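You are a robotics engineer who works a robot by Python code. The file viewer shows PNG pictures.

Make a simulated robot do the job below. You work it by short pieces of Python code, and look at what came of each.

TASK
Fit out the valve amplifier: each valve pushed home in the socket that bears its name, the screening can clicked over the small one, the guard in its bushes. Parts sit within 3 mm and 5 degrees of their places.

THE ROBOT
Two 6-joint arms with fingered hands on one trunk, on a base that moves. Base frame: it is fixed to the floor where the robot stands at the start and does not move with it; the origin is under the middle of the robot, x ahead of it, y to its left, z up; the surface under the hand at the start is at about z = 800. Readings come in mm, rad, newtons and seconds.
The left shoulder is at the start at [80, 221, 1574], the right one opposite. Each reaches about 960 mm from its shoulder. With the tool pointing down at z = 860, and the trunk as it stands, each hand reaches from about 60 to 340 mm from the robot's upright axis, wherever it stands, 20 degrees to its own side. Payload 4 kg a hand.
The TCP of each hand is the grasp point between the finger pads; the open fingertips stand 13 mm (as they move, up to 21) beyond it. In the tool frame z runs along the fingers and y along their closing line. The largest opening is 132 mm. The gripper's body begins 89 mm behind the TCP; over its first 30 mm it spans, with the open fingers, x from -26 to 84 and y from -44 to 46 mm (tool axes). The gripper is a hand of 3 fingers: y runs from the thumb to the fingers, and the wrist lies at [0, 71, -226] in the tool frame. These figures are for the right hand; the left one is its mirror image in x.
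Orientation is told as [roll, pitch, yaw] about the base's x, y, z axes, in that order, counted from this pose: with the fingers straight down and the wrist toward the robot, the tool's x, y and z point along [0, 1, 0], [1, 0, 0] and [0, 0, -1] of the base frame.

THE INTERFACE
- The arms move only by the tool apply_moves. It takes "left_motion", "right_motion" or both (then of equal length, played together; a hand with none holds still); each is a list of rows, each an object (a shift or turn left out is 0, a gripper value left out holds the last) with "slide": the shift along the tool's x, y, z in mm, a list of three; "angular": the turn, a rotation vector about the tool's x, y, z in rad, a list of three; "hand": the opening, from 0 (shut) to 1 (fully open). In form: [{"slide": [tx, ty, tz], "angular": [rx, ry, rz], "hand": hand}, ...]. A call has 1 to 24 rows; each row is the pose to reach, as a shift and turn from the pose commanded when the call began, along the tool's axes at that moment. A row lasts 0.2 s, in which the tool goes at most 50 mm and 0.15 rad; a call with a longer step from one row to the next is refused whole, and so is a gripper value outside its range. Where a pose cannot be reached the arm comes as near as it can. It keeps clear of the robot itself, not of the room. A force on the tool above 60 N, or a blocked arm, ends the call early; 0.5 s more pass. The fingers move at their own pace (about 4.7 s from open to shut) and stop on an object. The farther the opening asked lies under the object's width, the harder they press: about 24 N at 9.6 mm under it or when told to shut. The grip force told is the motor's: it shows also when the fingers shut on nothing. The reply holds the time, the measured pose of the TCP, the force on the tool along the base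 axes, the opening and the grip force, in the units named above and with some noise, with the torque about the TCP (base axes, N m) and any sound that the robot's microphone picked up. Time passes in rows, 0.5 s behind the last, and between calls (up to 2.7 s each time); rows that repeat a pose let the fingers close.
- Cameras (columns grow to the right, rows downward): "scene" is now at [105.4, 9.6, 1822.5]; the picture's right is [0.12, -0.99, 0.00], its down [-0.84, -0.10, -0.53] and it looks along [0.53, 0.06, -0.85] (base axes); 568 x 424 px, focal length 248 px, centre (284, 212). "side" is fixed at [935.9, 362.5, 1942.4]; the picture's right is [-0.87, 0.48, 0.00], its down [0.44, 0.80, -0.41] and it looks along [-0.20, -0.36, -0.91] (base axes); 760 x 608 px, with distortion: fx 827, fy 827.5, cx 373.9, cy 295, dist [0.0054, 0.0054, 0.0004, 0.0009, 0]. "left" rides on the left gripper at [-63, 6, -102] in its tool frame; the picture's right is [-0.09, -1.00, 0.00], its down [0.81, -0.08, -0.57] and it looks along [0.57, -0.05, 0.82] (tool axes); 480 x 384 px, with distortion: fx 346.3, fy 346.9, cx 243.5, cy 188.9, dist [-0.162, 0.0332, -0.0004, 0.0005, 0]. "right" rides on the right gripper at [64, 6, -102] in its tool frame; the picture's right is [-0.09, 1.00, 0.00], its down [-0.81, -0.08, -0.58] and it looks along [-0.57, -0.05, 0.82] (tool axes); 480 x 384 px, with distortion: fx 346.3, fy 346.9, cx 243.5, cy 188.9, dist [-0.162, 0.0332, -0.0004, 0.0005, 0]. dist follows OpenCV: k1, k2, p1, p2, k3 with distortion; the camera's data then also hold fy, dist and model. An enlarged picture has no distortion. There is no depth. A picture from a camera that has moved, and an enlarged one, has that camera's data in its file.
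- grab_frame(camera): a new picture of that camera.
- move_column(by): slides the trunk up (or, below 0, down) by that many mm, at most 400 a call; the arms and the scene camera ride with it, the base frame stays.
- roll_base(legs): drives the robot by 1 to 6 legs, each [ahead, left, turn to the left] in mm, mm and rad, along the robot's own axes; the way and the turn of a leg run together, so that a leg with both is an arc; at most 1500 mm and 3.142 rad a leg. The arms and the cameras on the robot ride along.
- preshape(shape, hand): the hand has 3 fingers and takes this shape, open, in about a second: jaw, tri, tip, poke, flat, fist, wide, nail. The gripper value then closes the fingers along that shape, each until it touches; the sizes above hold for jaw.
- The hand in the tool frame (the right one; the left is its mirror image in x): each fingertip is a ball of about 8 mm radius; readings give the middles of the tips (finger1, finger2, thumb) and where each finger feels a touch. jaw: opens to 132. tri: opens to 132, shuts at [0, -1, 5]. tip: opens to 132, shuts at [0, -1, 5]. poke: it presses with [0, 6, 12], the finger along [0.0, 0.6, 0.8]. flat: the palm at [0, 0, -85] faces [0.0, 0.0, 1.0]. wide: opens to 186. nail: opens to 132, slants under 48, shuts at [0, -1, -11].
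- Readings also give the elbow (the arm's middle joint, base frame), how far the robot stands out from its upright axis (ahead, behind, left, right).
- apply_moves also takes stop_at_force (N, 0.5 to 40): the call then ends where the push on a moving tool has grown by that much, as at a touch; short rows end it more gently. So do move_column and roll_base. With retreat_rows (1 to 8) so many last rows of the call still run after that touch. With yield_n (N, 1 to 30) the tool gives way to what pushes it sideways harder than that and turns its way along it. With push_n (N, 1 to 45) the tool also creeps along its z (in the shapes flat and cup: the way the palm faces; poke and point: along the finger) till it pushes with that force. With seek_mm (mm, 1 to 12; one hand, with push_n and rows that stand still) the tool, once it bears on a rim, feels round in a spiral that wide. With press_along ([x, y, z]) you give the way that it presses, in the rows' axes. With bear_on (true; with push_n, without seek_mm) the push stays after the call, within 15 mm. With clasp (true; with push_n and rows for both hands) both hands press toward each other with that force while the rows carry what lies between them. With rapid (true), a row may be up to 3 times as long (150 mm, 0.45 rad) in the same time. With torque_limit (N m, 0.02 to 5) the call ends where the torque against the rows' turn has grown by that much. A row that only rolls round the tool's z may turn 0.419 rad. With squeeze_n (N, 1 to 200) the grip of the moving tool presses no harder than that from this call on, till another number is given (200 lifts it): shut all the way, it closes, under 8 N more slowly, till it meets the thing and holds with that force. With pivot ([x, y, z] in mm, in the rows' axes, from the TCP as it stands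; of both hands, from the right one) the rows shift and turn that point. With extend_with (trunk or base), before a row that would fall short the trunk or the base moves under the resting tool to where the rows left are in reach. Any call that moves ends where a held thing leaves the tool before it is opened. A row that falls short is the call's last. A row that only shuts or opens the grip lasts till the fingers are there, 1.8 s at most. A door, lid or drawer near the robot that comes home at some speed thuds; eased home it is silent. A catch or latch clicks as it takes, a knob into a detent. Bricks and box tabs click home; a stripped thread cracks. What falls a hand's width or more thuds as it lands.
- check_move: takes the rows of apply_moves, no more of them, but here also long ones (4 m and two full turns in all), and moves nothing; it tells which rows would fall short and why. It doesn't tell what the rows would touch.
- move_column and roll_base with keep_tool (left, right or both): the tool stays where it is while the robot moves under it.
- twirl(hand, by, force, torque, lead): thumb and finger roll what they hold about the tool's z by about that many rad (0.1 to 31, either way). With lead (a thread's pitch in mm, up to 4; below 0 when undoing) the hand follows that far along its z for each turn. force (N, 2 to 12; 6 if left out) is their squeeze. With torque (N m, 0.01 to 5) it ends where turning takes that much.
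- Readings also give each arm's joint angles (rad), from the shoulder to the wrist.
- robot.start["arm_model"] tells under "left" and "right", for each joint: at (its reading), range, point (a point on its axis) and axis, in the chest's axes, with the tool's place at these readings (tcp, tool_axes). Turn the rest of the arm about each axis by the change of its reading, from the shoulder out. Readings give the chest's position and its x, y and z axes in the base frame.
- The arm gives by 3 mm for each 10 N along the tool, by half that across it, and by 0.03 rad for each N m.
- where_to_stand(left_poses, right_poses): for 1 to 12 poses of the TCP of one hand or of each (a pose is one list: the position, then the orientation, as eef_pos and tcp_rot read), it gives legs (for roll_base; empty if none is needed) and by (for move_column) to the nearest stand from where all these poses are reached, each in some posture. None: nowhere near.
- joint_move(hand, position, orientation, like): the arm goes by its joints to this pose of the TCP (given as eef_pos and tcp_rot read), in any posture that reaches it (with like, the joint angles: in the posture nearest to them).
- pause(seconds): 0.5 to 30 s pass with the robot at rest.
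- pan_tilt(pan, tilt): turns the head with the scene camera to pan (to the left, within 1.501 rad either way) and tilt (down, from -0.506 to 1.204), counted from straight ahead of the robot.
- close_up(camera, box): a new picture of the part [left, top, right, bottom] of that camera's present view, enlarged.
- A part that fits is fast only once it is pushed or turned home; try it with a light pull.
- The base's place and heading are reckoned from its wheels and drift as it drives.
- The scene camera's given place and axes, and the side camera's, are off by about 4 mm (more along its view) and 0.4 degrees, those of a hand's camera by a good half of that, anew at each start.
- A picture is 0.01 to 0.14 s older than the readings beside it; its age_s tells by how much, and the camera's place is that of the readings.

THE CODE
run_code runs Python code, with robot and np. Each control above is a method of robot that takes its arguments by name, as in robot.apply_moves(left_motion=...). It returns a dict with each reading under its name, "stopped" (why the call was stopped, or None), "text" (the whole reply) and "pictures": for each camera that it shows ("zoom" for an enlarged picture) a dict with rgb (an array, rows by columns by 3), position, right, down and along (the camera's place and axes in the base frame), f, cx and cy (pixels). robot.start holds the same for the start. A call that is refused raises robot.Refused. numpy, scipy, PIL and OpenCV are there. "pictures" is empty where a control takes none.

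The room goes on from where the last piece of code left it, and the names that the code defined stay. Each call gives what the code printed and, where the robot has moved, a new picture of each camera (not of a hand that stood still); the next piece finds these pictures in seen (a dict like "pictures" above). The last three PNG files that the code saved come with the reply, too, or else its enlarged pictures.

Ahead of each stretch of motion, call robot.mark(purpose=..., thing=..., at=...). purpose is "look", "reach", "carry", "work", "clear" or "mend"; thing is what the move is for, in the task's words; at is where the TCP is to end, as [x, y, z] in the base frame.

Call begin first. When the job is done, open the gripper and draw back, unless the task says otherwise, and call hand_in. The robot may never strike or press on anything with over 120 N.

Request:
begin()

```text
The code runs in /workdir/runs/start0.
time: 0.0
left_eef_pos: [441.8, 593.5, 985.2]
left_tcp_rot: [0.001, 0.002, 0.0]
left_contact_force: [-0.4, 0.1, 0.4]
left_moment: [0.01, -0.01, -0.04]
left_finger_gap: 131.7
left_grip_force: 0.0
left_shape: jaw
left_fingertips: [[-11.5, 74.6, 4.0], [12.5, 74.6, 5.2], [0.0, -75.0, 4.2]]
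left_joint angles: [0.714, 0.555, 0.0, 0.944, -0.483, -2.012, -0.808]
left_elbow: [254.9, 373.0, 1274.8]
right_eef_pos: [623.3, -275.5, 984.3]
right_tcp_rot: [0.0, 0.001, 0.001]
right_contact_force: [0.5, 0.0, -0.6]
right_moment: [-0.01, 0.0, 0.02]
right_finger_gap: 132.3
right_grip_force: 0.0
right_shape: jaw
right_fingertips: [[12.0, 74.1, 5.2], [-12.3, 74.1, 5.0], [0.1, -75.6, 3.9]]
right_joint angles: [0.091, 0.773, 0.0, 0.557, -0.065, -2.023, -0.098]
right_elbow: [369.8, -246.5, 1332.3]
trunk travel left (down, up): [-827.0, 13.0]
robot x, y, heading: [-2.4, -0.4, -0.005]
stands out: [751.0, 290.0, 650.0, 318.0]
chest position: [4.9, 0.9, 1574.5]
chest axes: [[1.0, 0.0, -0.0032], [0.0, 1.0, -0.0008], [0.0032, 0.0008, 1.0]]
head pan, tilt: [0.115, 1.005]
at 0 s; pictures: scene, right, left, side
```

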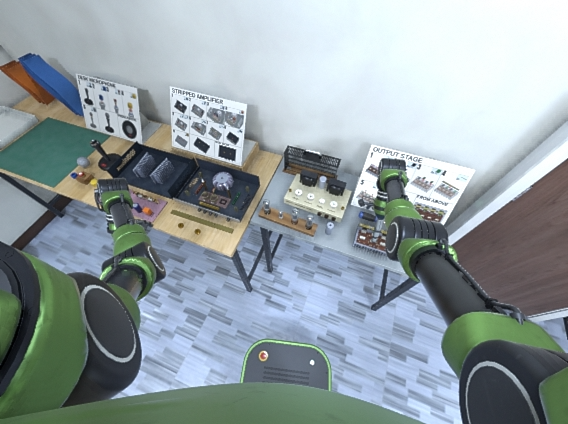

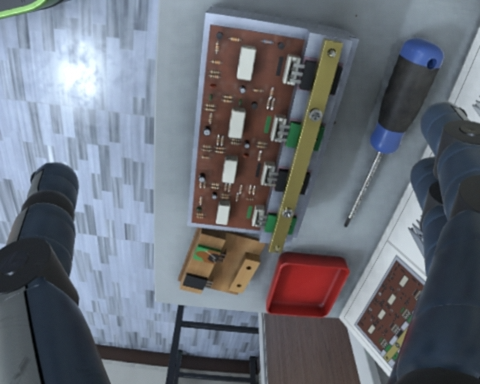

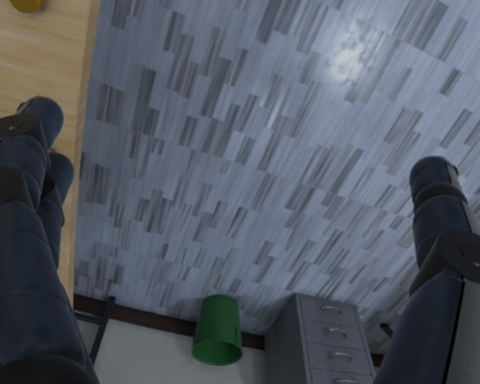

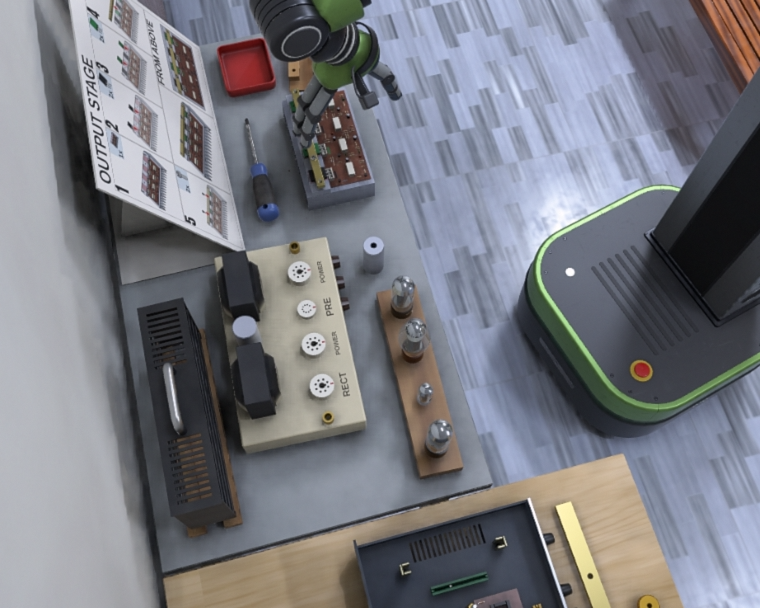

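```python
from PIL import Image
import json
def save(p,name):
    Image.fromarray(p['rgb']).save(name)
print(robot.start.keys())
print(robot.start['arm_model'])
r=robot.close_up(camera='side',box=[350,220,490,490]); z1=r['pictures']['zoom']; save(z1,'a.png'); print(z1['rgb'].shape,{k:v for k,v in z1.items() if k!='rgb'})
r=robot.close_up(camera='side',box=[260,220,380,440]); z2=r['pictures']['zoom']; save(z2,'b.png')
r=robot.close_up(camera='scene',box=[250,135,370,250]); z3=r['pictures']['zoom']; save(z3,'c.png')
print(r['text'])
```

```text
dict_keys(['stopped', 'text', 'time', 'left_eef_pos', 'left_tcp_rot', 'left_contact_force', 'left_moment', 'left_finger_gap', 'left_grip_force', 'left_shape', 'left_fingertips', 'left_joint angles', 'left_elbow', 'right_eef_pos', 'right_tcp_rot', 'right_contact_force', 'right_moment', 'right_finger_gap', 'right_grip_force', 'right_shape', 'right_fingertips', 'right_joint angles', 'right_elbow', 'trunk travel left (down, up)', 'robot x, y, heading', 'stands out', 'chest position', 'chest axes', 'head pan, tilt', 'pictures', 'arm_model'])
{'left': {'at': [0.71384, 0.55519, 0.0, 0.94335, -0.48346, -2.01254, -0.80809], 'range': [[-1.8675, 1.8675], [-1.15192, 2.16421], [0.0, 0.0], [0.03491, 2.56563], [-2.86234, 2.86234], [-2.00713, 2.00713], [-3.00197, 3.00197]], 'point': [[74.6, 219.4, 104.2], [75.0, 219.5, 0.6], [120.1, 258.4, -94.9], [249.7, 370.3, -297.4], [330.3, 440.0, -342.8], [505.7, 591.9, -358.9], [460.9, 592.0, -412.8]], 'axis': [[-0.0032, -0.0008, 1.0], [0.6547, -0.7558, 0.0015], [0.0, 0.0, 0.0], [0.6547, -0.7558, 0.0015], [-0.7541, -0.6531, 0.0692], [0.5558, -0.6908, -0.4625], [0.6386, -0.0013, 0.7695]], 'slides': [False, False, False, False, False, False, False], 'tcp': [436.2, 592.2, -584.9], 'tool_axes': [[0.0007, 1.0, 0.0011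], [1.0, -0.0007, 0.0054], [0.0054, 0.0011, -1.0]]}, 'right': {'at': [0.09111, 0.77283, 0.0, 0.55641, -0.06493, -2.02266, -0.09826], 'range': [[-1.8675, 1.8675], [-1.15192, 2.16421], [0.0, 0.0], [0.03491, 2.56563], [-2.86234, 2.86234], [-2.00713, 2.00713], [-3.00197, 3.00197]], 'point': [[74.6, -222.2, 103.8], [75.0, -222.2, 0.2], [153.4, -229.2, -80.1], [363.5, -248.2, -240.9], [460.5, -257.0, -303.6], [685.5, -277.5, -358.6], [640.8, -277.5, -412.4]], 'axis': [[0.0032, 0.0008, -1.0], [-0.0909, -0.9959, -0.0011], [0.0, 0.0, 0.0], [-0.0909, -0.9959, -0.0011], [0.9677, -0.0881, -0.2362], [-0.0755, -0.9952, 0.0619], [-0.6389, 0.0006, -0.7693]], 'slides': [False, False, False, False, False, False, False], 'tcp': [616.0, -277.3, -584.5], 'tool_axes': [[0.0, 1.0, 0.0008], [1.0, 0.0, 0.0051], [0.0051, 0.0008, -1.0]]}}
(607, 760, 3) {'position': array([ 935.9,  362.5, 1942.4]), 'right': array([-0.8746,  0.4849,  0.    ]), 'down': array([ 0.4424,  0.7981, -0.409 ]), 'along': array([-0.1983, -0.3577, -0.9125]), 'f': 1860.3, 'cx': 276.2, 'cy': 168.5, 'age_s': 0.099}
3.69 times; it has an f, cx and cy of its own
at 0 s; pictures: a.png, b.png, c.png
```

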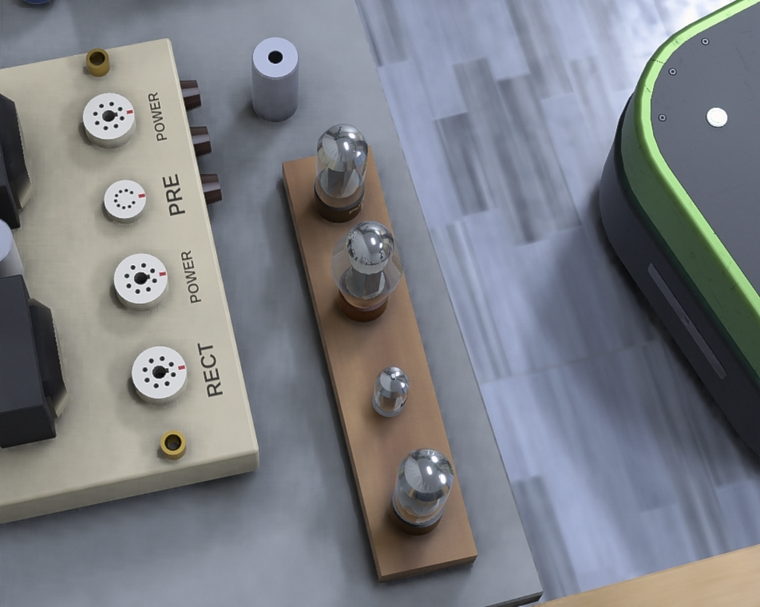

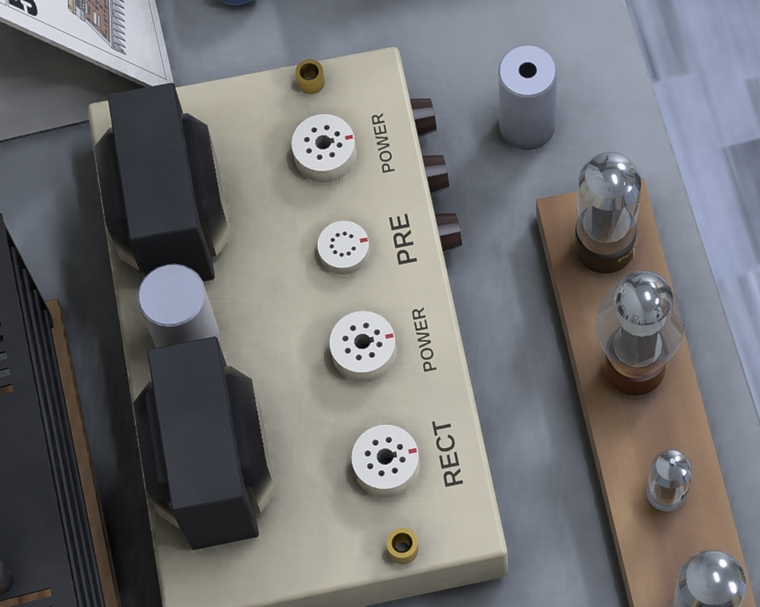

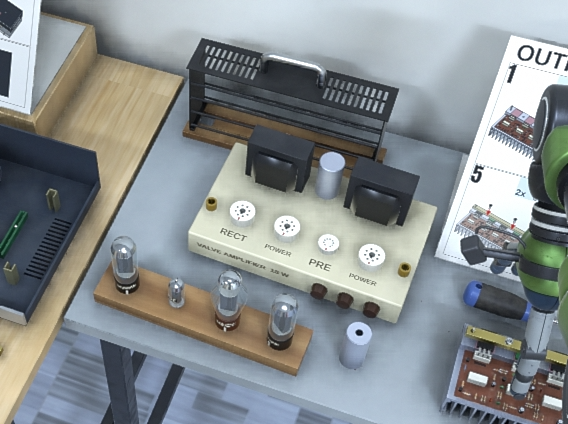

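```python
def zoom(cam,box,name=None):
    r=robot.close_up(camera=cam,box=box); z=r['pictures']['zoom']
    if name: save(z,name)
    return z
Z={}
Z['sc_v1']=zoom('scene',[255,192,291,219],'a.png')
Z['sc_v2']=zoom('scene',[285,203,321,230],'b.png')
Z['sc_v3']=zoom('scene',[255,185,335,245],'c.png')
for k in Z: print(k,Z[k]['rgb'].shape,Z[k]['f'])
```

```text
sc_v1 (424, 568, 3) 3902.4
sc_v2 (424, 568, 3) 3902.4
sc_v3 (424, 568, 3) 1756.1
at 0 s; pictures: a.png, b.png, c.png
```

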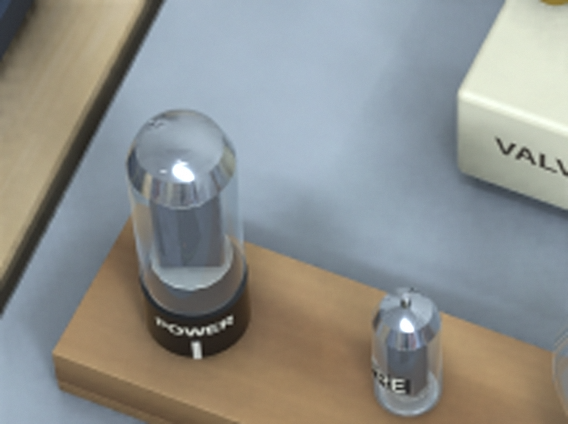

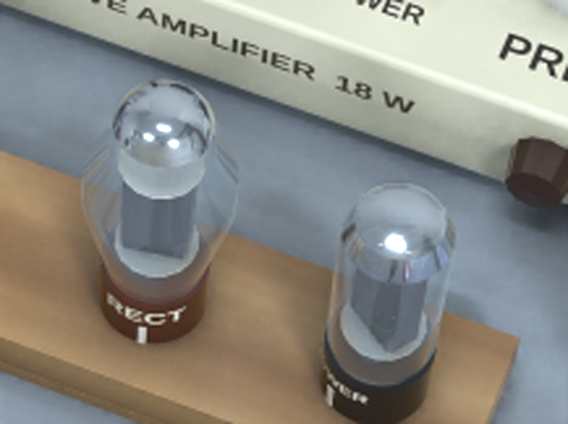

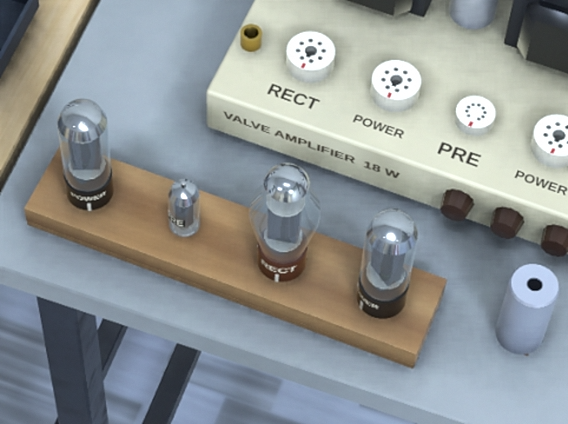

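```python
Z['sc_g']=zoom('scene',[280,138,350,190],'a.png')
Z['sd_g']=zoom('side',[120,280,280,550],'b.png')
Z['sc_s']=zoom('scene',[285,180,349,228],'c.png')
for k in Z: print(k,Z[k]['rgb'].shape,Z[k]['f'])
```

```text
sc_v1 (424, 568, 3) 3902.4
sc_v2 (424, 568, 3) 3902.4
sc_v3 (424, 568, 3) 1756.1
sc_g (424, 568, 3) 2016.4
sd_g (607, 760, 3) 1861.0
sc_s (424, 568, 3) 2195.1
at 0 s; pictures: a.png, b.png, c.png
```

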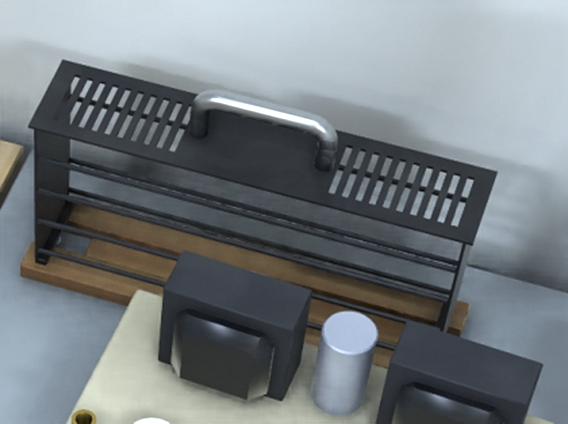

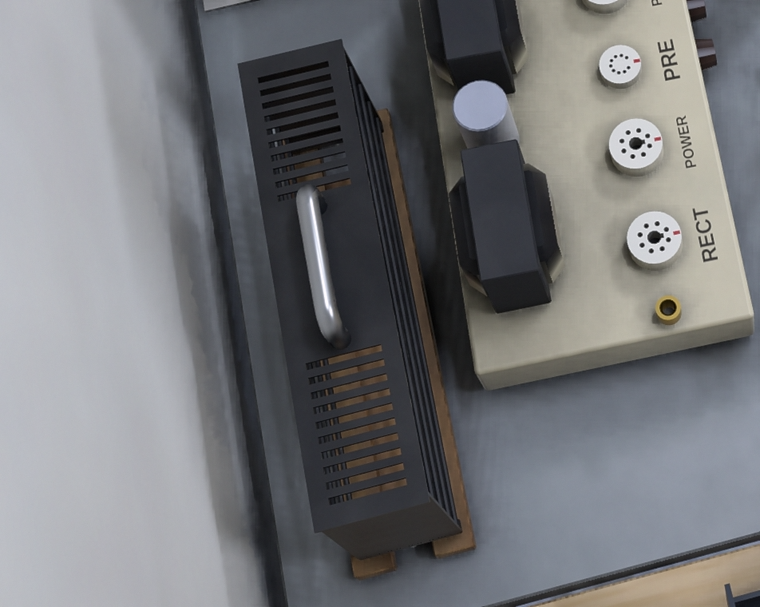

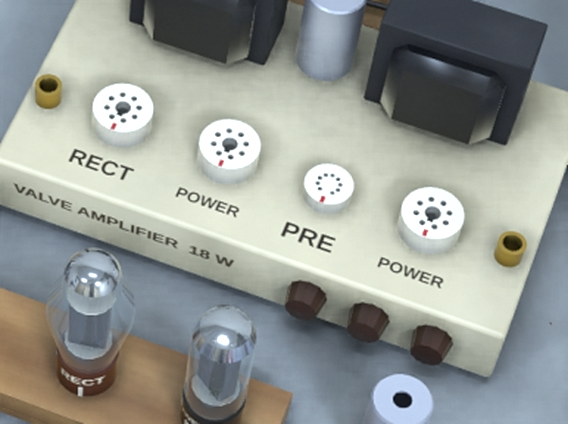

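```python
Z['sd_s1']=zoom('side',[250,232,376,333],'a.png')
Z['sd_s2']=zoom('side',[260,328,386,429],'b.png')
Z['sd_v1']=zoom('side',[340,268,466,369],'c.png')
```

```text
at 0 s; pictures: a.png, b.png, c.png
```

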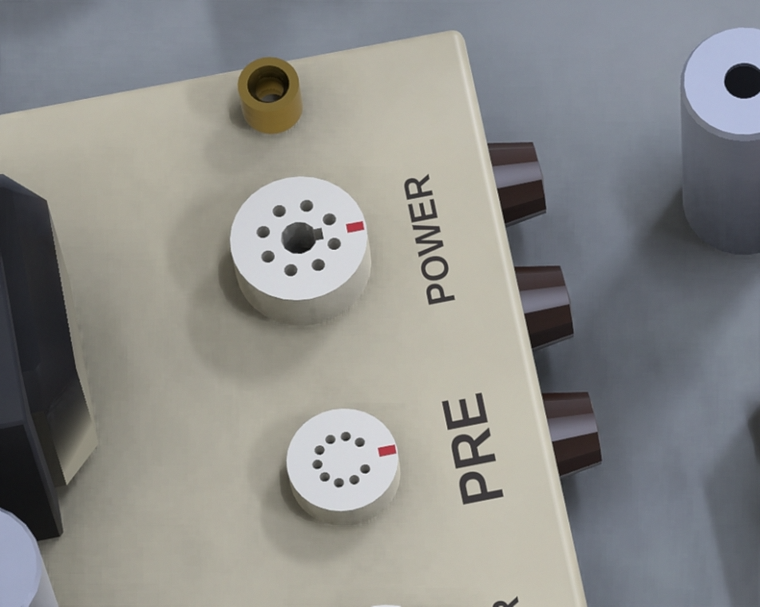

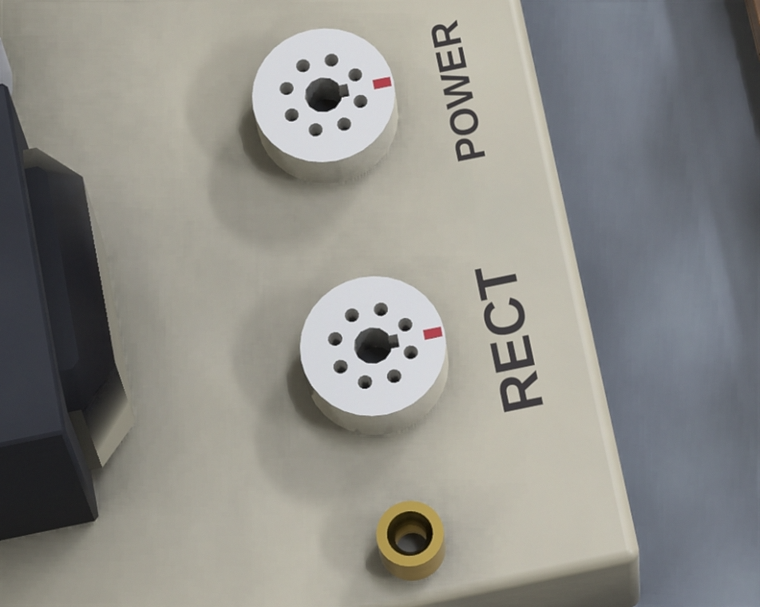

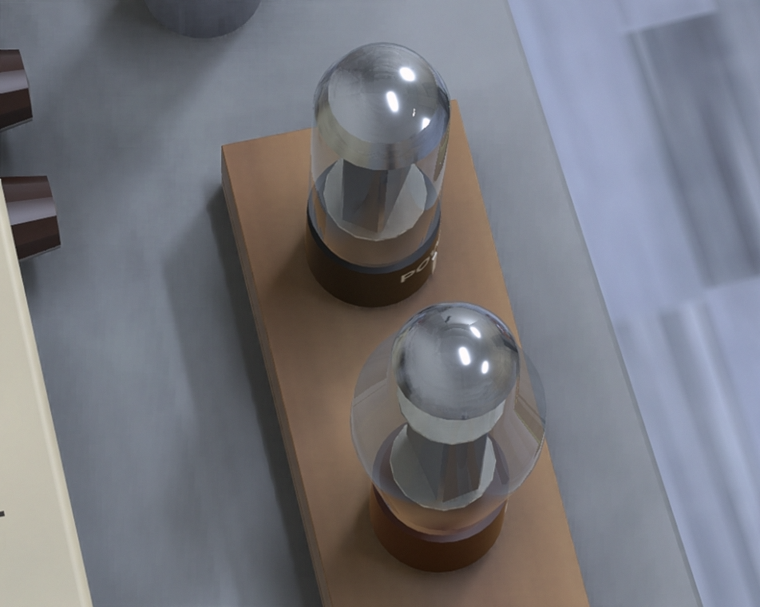

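```python
import cv2
from scipy.spatial.transform import Rotation as Rot
from scipy.optimize import least_squares
np.set_printoptions(precision=2,suppress=True,linewidth=160)
def camR(c):
    M=np.array([c['right'],c['down'],c['along']],float)
    u,s,vt=np.linalg.svd(M); return u@vt
def ray(c,uv):
    fy=c.get('fy',c['f'])
    if c.get('dist') is not None:
        K=np.array([[c['f'],0,c['cx']],[0,fy,c['cy']],[0,0,1.]])
        x,y=cv2.undistortPoints(np.array([[uv]],float),K,np.array(c['dist'],float))[0,0]
    else: x,y=(uv[0]-c['cx'])/c['f'],(uv[1]-c['cy'])/fy
    d=camR(c).T@np.array([x,y,1.]); return np.array(c['position'],float),d/np.linalg.norm(d)
def proj(c,P):
    P=np.atleast_2d(np.array(P,float)); q=(P-np.array(c['position']))@camR(c).T
    x=q[:,0]/q[:,2]; y=q[:,1]/q[:,2]
    if c.get('dist') is not None:
        k1,k2,p1,p2,k3=c['dist']; r2=x*x+y*y; g=1+k1*r2+k2*r2**2+k3*r2**3
        x,y=x*g+2*p1*x*y+p2*(r2+2*x*x), y*g+p1*(r2+2*y*y)+2*p2*x*y
    o=np.stack([c['f']*x+c['cx'],c.get('fy',c['f'])*y+c['cy']],1)
    return o[0] if len(o)==1 else o
def tri(*obs):
    A=np.zeros((3,3)); b=np.zeros(3); L=[]
    for c,uv in obs:
        o,d=ray(c,uv); M=np.eye(3)-np.outer(d,d); A+=M; b+=M@o; L.append((o,M))
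    P=np.linalg.solve(A,b); return P,np.array([np.linalg.norm(M@(P-o)) for o,M in L])
def onz(c,uv,z):
    o,d=ray(c,uv); return o+d*(z-o[2])/d[2]
pts={'bushR':((Z['sc_s'],(511,243)),(Z['sd_s1'],(269,84))),
'P2':((Z['sc_s'],(432.5,213.5)),(Z['sd_s1'],(299,238))),
'PRE':((Z['sc_s'],(329,184)),(Z['sd_s1'],(342.5,459.5))),
'P1':((Z['sc_s'],(229.5,144.5)),(Z['sd_s2'],(323.5,95))),
'RECT':((Z['sc_s'],(122.5,108)),(Z['sd_s2'],(373,346))),
'bushL':((Z['sc_s'],(47.5,85)),(Z['sd_s2'],(410,533))),
'can':((Z['sc_s'],(402,400)),(Z['sd_s1'],(743,80))),
'g1':((Z['sc_g'],(64,60)),(Z['sd_g'],(314,531))),
'g2':((Z['sc_g'],(28,126)),(Z['sd_g'],(429,493))),
'g3':((Z['sc_g'],(497,172)),(Z['sd_g'],(238,63))),
'g4':((Z['sc_g'],(474,243)),(Z['sd_g'],(342,40))),
'rackFarR':((Z['sc_v3'],(447,279)),(Z['sd_v1'],(222,146))),
'rackNearR':((Z['sc_v3'],(415,355)),(Z['sd_v1'],(456,100))),
'rackNearL':((Z['sc_v3'],(24,211)),(z1,(477,556))),
}
for k,v in pts.items(): print(k,*tri(*v))
```

```text
bushR [ 764.63 -187.9   859.87] [0.06 0.06]
P2 [ 777.45 -146.39  861.4 ] [0.25 0.25]
PRE [794.09 -91.93 855.76] [0.37 0.37]
P1 [810.67 -37.37 860.41] [0.19 0.19]
RECT [828.74  22.08 859.97] [0.21 0.21]
bushL [841.47  64.37 857.67] [0.09 0.09]
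can [ 662.69 -132.32  860.79] [0.3 0.3]
g1 [1069.61  101.16  928.42] [0.22 0.22]
g2 [1006.75  115.13  932.09] [1.83 1.83]
g3 [1000.93 -169.34  931.74] [0.51 0.51]
g4 [ 941.53 -154.61  931.27] [0.56 0.56]
rackFarR [685.68 -81.56 816.57] [0.9 0.9]
rackNearR [628.12 -64.08 815.82] [0.46 0.46]
rackNearL [708.72 204.08 810.97] [0.69 0.69]
at 0 s; pictures: none, as the robot has not moved
```

```python
AM=robot.start['arm_model']
R0=np.array([[0,1,0],[1,0,0],[0,0,-1.]]).T
def rpy2R(rpy): return Rot.from_euler('xyz',rpy).as_matrix()@R0
def R2rpy(R): return Rot.from_matrix(R@R0.T).as_euler('xyz')
def fk(side,q):
    m=AM[side]; R=np.eye(3); t=np.zeros(3); J=[]
    for i in range(7):
        a=np.array(m['axis'][i]); p=np.array(m['point'][i]); J.append(R@p+t)
        if np.linalg.norm(a)<.5: continue
        Ri=Rot.from_rotvec(a/np.linalg.norm(a)*(q[i]-m['at'][i])).as_matrix()
        t=R@(p-Ri@p)+t; R=R@Ri
    return R@np.array(m['tcp'])+t, R@np.array(m['tool_axes']).T, np.array(J)
idx=[0,1,3,4,5,6]
def ik(side,p,R,q0=None):
    m=AM[side]; q0=np.array(m['at'] if q0 is None else q0,float)
    lo=np.array(m['range'])[idx,0]; hi=np.array(m['range'])[idx,1]
    def f(x):
        q=np.zeros(7); q[idx]=x; pp,RR,_=fk(side,q)
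        return np.r_[pp-p,300*Rot.from_matrix(RR@R.T).as_rotvec()]
    s=least_squares(f,np.clip(q0[idx],lo+1e-3,hi-1e-3),bounds=(lo,hi),max_nfev=60)
    q=np.zeros(7); q[idx]=s.x; return q,np.linalg.norm(s.fun)
for dz in (-600,-500,-400,-300):
    print('dz',dz)
    for x in (300,400,500,600,700,800):
        row=[]
        for y in (-350,-200,-50,100):
            s=''
            for yaw in (-90,-60,-30,0,30,60,90):
                q,e=ik('right',np.array([x,y,dz]),rpy2R([0,0,np.radians(yaw)]))
                s+='#' if e<.5 else '.'
            row.append(s)
        print(x,row)
```

```text
dz -600
300 ['.....##', '#.....#', '##.....', '###....']
400 ['#....##', '#.....#', '##.....', '###....']
500 ['#....##', '##....#', '##....#', '#######']
600 ['#######', '###..##', '###..##', '#......']
700 ['.......', '.......', '.......', '.......']
800 ['.......', '.......', '.......', '.......']
dz -500
300 ['......#', '#......', '##.....', '##.....']
400 ['......#', '#......', '#......', '##.....']
500 ['......#', '#.....#', '##.....', '##.....']
600 ['#....##', '#.....#', '##....#', '###...#']
700 ['#....##', '##...##', '#......', '.......']
800 ['.......', '.......', '.......', '.......']
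dz -400
300 ['......#', '.......', '#......', '##.....']
400 ['.......', '.......', '#......', '##.....']
500 ['......#', '.......', '.......', '.#.....']
600 ['......#', '.......', '#......', '##.....']
700 ['#....##', '#.....#', '###...#', '#......']
800 ['.......', '.......', '.......', '.......']
dz -300
300 ['.......', '.......', '.......', '.......']
400 ['.......', '.......', '.......', '.......']
500 ['.......', '.......', '.......', '.......']
600 ['.......', '.......', '.......', '#......']
700 ['......#', '.......', '#......', '##.....']
800 ['.......', '.......', '.......', '.......']
at 0 s; pictures: none, as the robot has not moved
```

```python
Z['sd_v2']=zoom('side',[370,372,496,473],'a.png')
Z['sd_h']=zoom('side',[240,0,440,160],'b.png')
Z['sd_g2']=zoom('side',[150,450,276,551],'c.png')
```

```text
at 0 s; pictures: a.png, b.png, c.png
```

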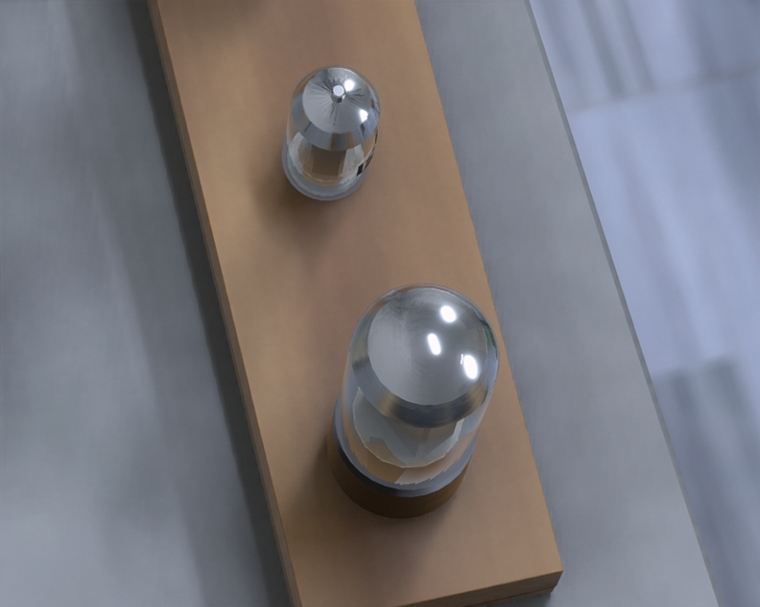

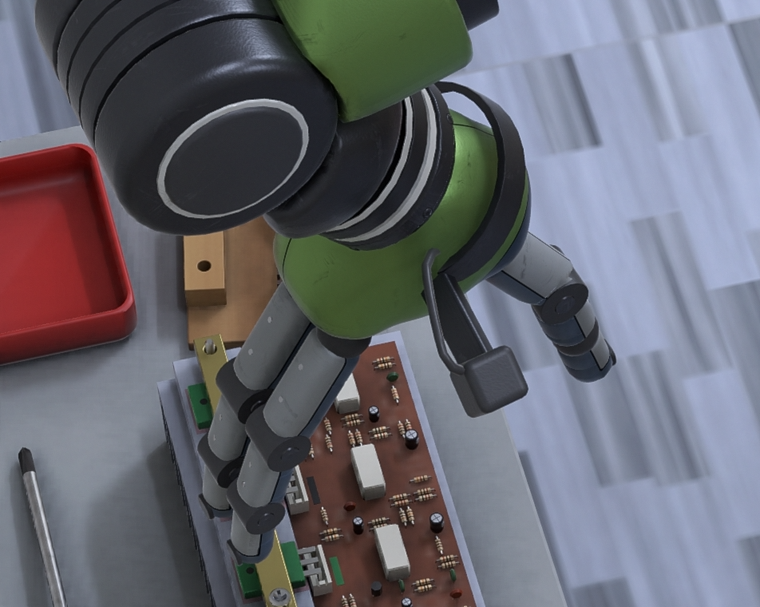

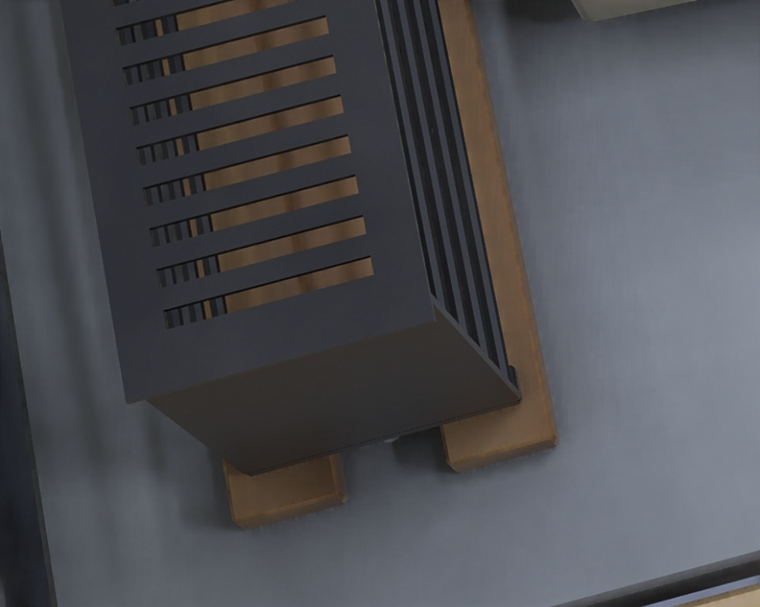

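```python
import time
def rotm(a,t):
    K=np.array([[0,-a[2],a[1]],[a[2],0,-a[0]],[-a[1],a[0],0]]); return np.eye(3)+np.sin(t)*K+(1-np.cos(t))*K@K
MM={s:dict(a=[np.array(a)/max(np.linalg.norm(a),1e-9) for a in AM[s]['axis']],p=np.array(AM[s]['point']),at=np.array(AM[s]['at']),tcp=np.array(AM[s]['tcp']),T=Rot.from_matrix(np.array(AM[s]['tool_axes']).T).as_matrix(),lo=np.array(AM[s]['range'])[:,0],hi=np.array(AM[s]['range'])[:,1]) for s in AM}
def fkj(side,q):
    m=MM[side]; R=np.eye(3); t=np.zeros(3); P=[];A=[]
    for i in idx:
        a=m['a'][i]; p=m['p'][i]; P.append(R@p+t); A.append(R@a)
        Ri=rotm(a,q[i]-m['at'][i]); t=R@(p-Ri@p)+t; R=R@Ri
    pp=R@m['tcp']+t; P=np.array(P);A=np.array(A)
    J=np.vstack([np.cross(A,pp-P).T,300*A.T])
    return pp,R@m['T'],J,P
def ik(side,p,R,q0,lim=True,n=40):
    m=MM[side]; q=np.array(q0,float).copy()
    for k in range(n):
        pp,RR,J,P=fkj(side,q); e=np.r_[p-pp,300*Rot.from_matrix(R@RR.T).as_rotvec()]
        if np.linalg.norm(e)<.05: break
        d=np.linalg.solve(J.T@J+25*np.eye(6),J.T@e); d*=min(1,.5/np.abs(d).max()); q[idx]+=d
        q[3]=max(q[3],0.03)
        if lim: q=np.clip(q,m['lo'],m['hi'])
    return q,np.linalg.norm(e)
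def margin(side,q):
    m=MM[side]; return np.minimum(q-m['lo'],m['hi']-q)[idx].min()
for p in ([500,-100,-600],[500,-100,-450],[650,-100,-450]):
    print(p)
    for sg in (1,-1):
        q=MM['right']['at'].copy()
        for yaw in range(0,241,20):
            q,e=ik('right',np.array(p,float),rpy2R([0,0,np.radians(sg*yaw)]),q,lim=False)
            print(sg*yaw,q[idx],round(e,1),round(margin('right',q),2))
```

```text
[500, -100, -600]
0 [-0.24  0.36  1.21  0.2  -2.25  0.31] 0.0 -0.24
20 [-0.29  0.37  1.2  -0.05 -2.27 -0.08] 0.0 -0.26
40 [-0.34  0.35  1.22 -0.29 -2.22 -0.46] 0.0 -0.21
60 [-0.38  0.31  1.28 -0.49 -2.12 -0.81] 0.0 -0.11
80 [-0.41  0.26  1.35 -0.62 -1.97 -1.13] 0.0 0.03
100 [-0.44  0.2   1.44 -0.69 -1.79 -1.41] 0.0 0.22
120 [-0.44  0.13  1.53 -0.69 -1.58 -1.69] 0.0 0.42
140 [-0.43  0.06  1.61 -0.63 -1.37 -1.99] 0.0 0.64
160 [-0.39  0.01  1.67 -0.49 -1.17 -2.33] 0.0 0.67
180 [-0.33 -0.02  1.7  -0.25 -1.03 -2.75] 0.0 0.25
200 [-0.27 -0.03  1.71  0.06 -0.99 -3.24] 0.0 -0.24
220 [-0.2  -0.01  1.69  0.35 -1.07 -3.71] 0.0 -0.71
240 [-0.15  0.03  1.65  0.56 -1.25 -4.1 ] 0.0 -1.1
0 [-0.24  0.36  1.21  0.2  -2.25  0.31] 0.0 -0.24
-20 [-0.2   0.33  1.25  0.41 -2.17  0.68] 0.0 -0.16
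-40 [-0.16  0.28  1.32  0.57 -2.04  1.01] 0.0 -0.03
-60 [-0.13  0.22  1.41  0.67 -1.87  1.3 ] 0.0 0.14
-80 [-0.12  0.15  1.49  0.7  -1.67  1.58] 0.0 0.34
-100 [-0.13  0.09  1.58  0.67 -1.46  1.87] 0.0 0.55
-120 [-0.15  0.03  1.65  0.56 -1.25  2.19] 0.0 0.76
-140 [-0.2  -0.01  1.69  0.35 -1.07  2.58] 0.0 0.43
-160 [-0.27 -0.03  1.71  0.06 -0.99  3.04] 0.0 -0.04
-180 [-0.33 -0.02  1.7  -0.25 -1.03  3.53] 0.0 -0.53
-200 [-0.39  0.01  1.67 -0.49 -1.17  3.95] 0.0 -0.95
-220 [-0.43  0.06  1.61 -0.63 -1.37  4.3 ] 0.0 -1.3
-240 [-0.44  0.13  1.53 -0.69 -1.58  4.59] 0.0 -1.59
[500, -100, -450]
0 [-0.24  0.4   1.59  0.33 -2.65  0.48] 0.0 -0.64
20 [-0.29  0.41  1.58 -0.09 -2.68 -0.12] 0.0 -0.68
40 [-0.34  0.39  1.6  -0.47 -2.61 -0.69] 0.0 -0.61
60 [-0.38  0.36  1.64 -0.69 -2.47 -1.12] 0.0 -0.46
80 [-0.41  0.32  1.71 -0.79 -2.29 -1.45] 0.0 -0.29
100 [-0.44  0.26  1.79 -0.8  -2.1  -1.72] 0.0 -0.09
120 [-0.44  0.2   1.88 -0.74 -1.91 -1.97] 0.0 0.1
140 [-0.42  0.15  1.95 -0.63 -1.72 -2.24] 0.0 0.29
160 [-0.39  0.1   2.02 -0.45 -1.56 -2.53] 0.0 0.45
180 [-0.33  0.07  2.05 -0.21 -1.45 -2.86] 0.0 0.14
200 [-0.27  0.06  2.06  0.05 -1.43 -3.21] 0.0 -0.21
220 [-0.2   0.08  2.04  0.31 -1.49 -3.56] 0.0 -0.56
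240 [-0.16  0.11  1.99  0.52 -1.62 -3.87] 0.0 -0.87
0 [-0.24  0.4   1.59  0.33 -2.65  0.48] 0.0 -0.64
-20 [-0.2   0.38  1.62  0.62 -2.53  0.97] 0.0 -0.53
-40 [-0.16  0.34  1.68  0.77 -2.37  1.33] 0.0 -0.36
-60 [-0.13  0.29  1.76  0.81 -2.18  1.62] 0.0 -0.17
-80 [-0.12  0.23  1.84  0.78 -1.98  1.87] 0.0 0.02
-100 [-0.13  0.17  1.93  0.68 -1.79  2.13] 0.0 0.22
-120 [-0.16  0.11  1.99  0.52 -1.62  2.41] 0.0 0.39
-140 [-0.2   0.08  2.04  0.31 -1.49  2.72] 0.0 0.28
-160 [-0.27  0.06  2.06  0.05 -1.43  3.07] 0.0 -0.07
-180 [-0.33  0.07  2.05 -0.21 -1.45  3.43] 0.0 -0.42
-200 [-0.39  0.1   2.02 -0.45 -1.56  3.75] 0.0 -0.75
-220 [-0.42  0.15  1.95 -0.63 -1.72  4.05] 0.0 -1.04
-240 [-0.44  0.2   1.88 -0.74 -1.91  4.31] 0.0 -1.31
[650, -100, -450]
0 [-0.19  0.88  0.76  0.16 -2.32  0.26] 0.0 -0.31
20 [-0.22  0.88  0.75 -0.11 -2.32 -0.17] 0.0 -0.32
40 [-0.26  0.85  0.81 -0.37 -2.28 -0.59] 0.0 -0.27
60 [-0.29  0.79  0.92 -0.57 -2.18 -0.98] 0.0 -0.17
80 [-0.32  0.71  1.06 -0.69 -2.04 -1.32] 0.0 -0.03
100 [-0.33  0.64  1.2  -0.73 -1.87 -1.63] 0.0 0.14
120 [-0.33  0.56  1.32 -0.69 -1.69 -1.92] 0.0 0.31
140 [-0.31  0.5   1.43 -0.58 -1.52 -2.23] 0.0 0.48
160 [-0.28  0.45  1.51 -0.4  -1.38 -2.55] 0.0 0.45
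180 [-0.24  0.42  1.55 -0.16 -1.3  -2.92] 0.0 0.09
200 [-0.19  0.42  1.56  0.11 -1.29 -3.29] 0.0 -0.29
220 [-0.15  0.44  1.52  0.35 -1.36 -3.66] 0.0 -0.66
240 [-0.11  0.49  1.45  0.54 -1.49 -3.99] 0.0 -0.99
0 [-0.19  0.88  0.76  0.16 -2.32  0.26] 0.0 -0.31
-20 [-0.15  0.84  0.83  0.41 -2.26  0.67] 0.0 -0.26
-40 [-0.12  0.77  0.95  0.6  -2.16  1.05] 0.0 -0.15
-60 [-0.1   0.7   1.09  0.7  -2.01  1.38] 0.0 -0.0
-80 [-0.09  0.62  1.22  0.73 -1.84  1.69] 0.0 0.17
-100 [-0.09  0.55  1.35  0.67 -1.66  1.98] 0.0 0.35
-120 [-0.11  0.49  1.45  0.54 -1.49  2.29] 0.0 0.52
-140 [-0.15  0.44  1.52  0.35 -1.36  2.62] 0.0 0.38
-160 [-0.19  0.42  1.56  0.11 -1.29  2.99] 0.0 0.01
-180 [-0.24  0.42  1.55 -0.16 -1.3   3.37] 0.0 -0.37
-200 [-0.28  0.45  1.51 -0.4  -1.38  3.73] 0.0 -0.73
-220 [-0.31  0.5   1.43 -0.58 -1.52  4.06] 0.0 -1.05
-240 [-0.33  0.56  1.32 -0.69 -1.69  4.36] 0.0 -1.36
at 0 s; pictures: none, as the robot has not moved
```

```python
S0=robot.start['pictures']
sc=S0['scene']; sd=S0['side']
for n,uv in dict(gl=(270,270),wr=(250,290),gr=(373,308)).items(): print(n,onz(sc,uv,0))
for n,uv in dict(a=(493,486),b=(400,192),c=(625,455),d=(163,572),e=(122,285)).items(): print(n,onz(sd,uv,800))
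print('estop',tri((sc,(263,356)),(sd,(641,370))),'lamp',tri((sc,(312,362)),(sd,(570,272))))
for uv in [(243,365),(260,341),(287,339),(315,346),(331,370)]: print(onz(sc,uv,300))
Z['sc_fl']=zoom('scene',[200,200,430,390],'a.png')
Z['sc_v1b']=zoom('scene',[262,198,282,213+4],'b.png')
Z['sc_v2b']=zoom('scene',[272,208,290,221],'c.png')
```

```text
gl [720.45 186.84   0.  ]
wr [556.02 308.92   0.  ]
gr [ 533.27 -566.29    0.  ]
a [683.92 244.56 800.  ]
b [ 563.36 -223.21  800.  ]
c [500.39 297.14 800.  ]
d [1123.8  129.   800. ]
e [1014.94 -285.89  800.  ]
estop (array([150.64, 131.08, 247.99]), array([1.02, 1.02])) lamp (array([ 153.07, -136.27,  252.59]), array([1.88, 1.88]))
[ 97.3  223.28 300.  ]
[217.66 153.78 300.  ]
[244.4    8.51 300.  ]
[ 228.27 -145.53  300.  ]
[ 128.25 -233.13  300.  ]
at 0 s; pictures: a.png, b.png, c.png
```

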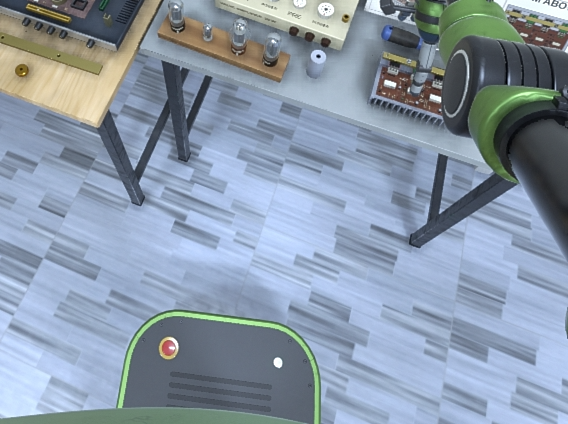

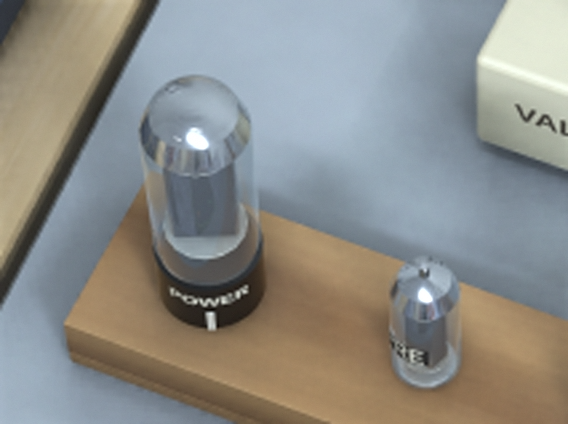

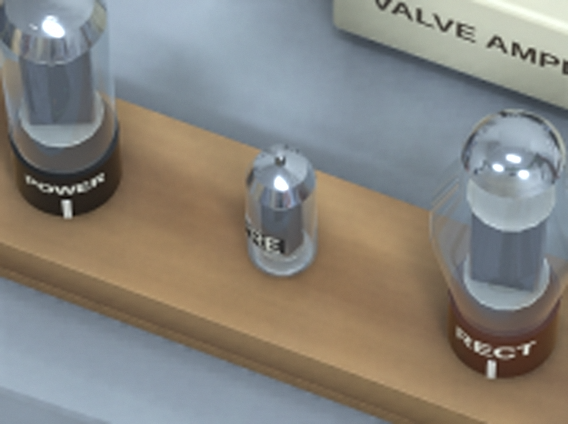

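```python
def circ(c,r,z,n=48):
    t=np.linspace(0,2*np.pi,n); return np.stack([c[0]+r*np.cos(t),c[1]+r*np.sin(t),np.full(n,z)],1)
def overlay(c,curves,name=None,s=2,crop=None,gain=1.0):
    im=np.clip(c['rgb'].astype(float)*gain,0,255).astype(np.uint8)
    im=cv2.resize(im,None,fx=s,fy=s,interpolation=cv2.INTER_CUBIC)
    cols=[(255,0,0),(0,255,0),(255,255,0),(0,255,255),(255,0,255)]
    for i,C in enumerate(curves):
        uv=(np.atleast_2d(proj(c,C))+.5)*s-.5
        if len(uv)==1: cv2.drawMarker(im,tuple(np.round(uv[0]).astype(int).tolist()),cols[i%5],cv2.MARKER_CROSS,9,1)
        else: cv2.polylines(im,[np.round(np.clip(uv,-1e4,1e4)*16).astype(np.int32)],False,cols[i%5],1,cv2.LINE_AA,4)
    if crop is not None: im=im[int(crop[1]*s):int(crop[3]*s),int(crop[0]*s):int(crop[2]*s)]
    if name: Image.fromarray(im).save(name)
    return im
for n,v in dict(v1b=((Z['sc_v1'],(198,314)),(Z['sd_v2'],(398,451))),
 v1t=((Z['sc_v1'],(182,165)),(Z['sd_v2'],(423,357))),
 preb=((Z['sc_v1'],(407,387)),(Z['sd_v2'],(326,160))),
 pret=((Z['sc_v1'],(407,292)),(Z['sd_v2'],(339,91))),
 rb=((Z['sc_v2'],(154,300)),(Z['sd_v1'],(436,511))),
 rt=((Z['sc_v2'],(163,129)),(Z['sd_v1'],(456,364))),
 v4t=((Z['sc_v2'],(398,238)),(Z['sd_v1'],(382,110))),
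 v4m=((Z['sc_v2'],(329,397)),(Z['sd_v1'],(434,263))),
 ).items(): print(n,*tri(*v))
print(onz(Z['sd_v1'],(371,247),815))
for n,(c,a,b,z) in dict(P2=(Z['sd_s1'],(299,238),(355,227),860.5),PRE=(Z['sd_s1'],(342.5,459.5),(387,451),856),P1=(Z['sd_s2'],(323.5,95),(382,83),860.5),RECT=(Z['sd_s2'],(373,346),(432.5,333.5),860.5)).items():
    d=onz(c,b,z)-onz(c,a,z); print(n,np.degrees(np.arctan2(d[1],d[0])),np.linalg.norm(d))
```

```text
v1b [727.63 162.01 814.41] [0.97 0.97]
v1t [727.34 161.72 895.46] [0.61 0.61]
preb [707.5   95.04 817.29] [0.82 0.82]
pret [707.61  94.79 870.09] [1.12 1.12]
rb [687.05  27.15 814.46] [0.85 0.85]
rt [686.64  27.82 910.13] [0.49 0.49]
v4t [666.72 -39.5  897.36] [0.62 0.62]
v4m [656.58 -26.76 821.41] [0.7 0.7]
[666.22 -39.54 815.  ]
P2 163.39293102559338 13.761531441681543
PRE 162.8157028727519 10.749411616093498
P1 163.4288071218575 13.84017604764289
RECT 163.4430329093917 13.786386335570638
at 0 s; pictures: none, as the robot has not moved
```

```python
V={'V1':np.array([727.5,161.9]),'PRE':np.array([707.4,94.8]),'RECT':np.array([686.9,27.5]),'V4':np.array([666.5,-39.5])}
zr=815
def markang(c,uv,ctr,r):
    o,d=ray(c,uv); a=d[0]**2+d[1]**2; oc=o[:2]-ctr[:2]; b=2*oc@d[:2]; cc=oc@oc-r*r
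    t=(-b-np.sqrt(max(b*b-4*a*cc,0)))/2/a; P=o+t*d; return round(np.degrees(np.arctan2(P[1]-ctr[1],P[0]-ctr[0]))%360,1),round(P[2],1)
def pw(c): return [circ(c,16.5,zr),circ(c,16.5,zr+22),circ(c,15.5,zr+75),circ(c,14,zr+84),[np.r_[c,zr+95]]]
def rc(c): return [circ(c,16.5,zr),circ(c,16.5,zr+22),circ(c,23,zr+62),circ(c,14.5,zr+95),[np.r_[c,zr+108]]]
def pr(c): return [circ(c,10.5,zr+2),circ(c,10.5,zr+40),[np.r_[c,zr+55]]]
a=overlay(Z['sc_v1'],pw(V['V1'])+pr(V['PRE']),'a.png')
a=overlay(Z['sc_v2'],pw(V['V4'])+rc(V['RECT']),'b.png')
a=overlay(Z['sd_v1'],pw(V['V4'])+rc(V['RECT']),'c.png',crop=[250,0,600,600],gain=1.4)
print(markang(Z['sc_v1'],(197,350),onz(Z['sc_v1'],(198,314),zr),16.5),markang(Z['sc_v2'],(143,334),onz(Z['sc_v2'],(154,300),zr),16.5),markang(Z['sd_v1'],(434,263),V['V4'],16.5))
```

```text
(np.float64(188.7), np.float64(820.8)) (np.float64(173.0), np.float64(822.9)) (np.float64(131.1), np.float64(818.5))
at 0 s; pictures: a.png, b.png, c.png
```

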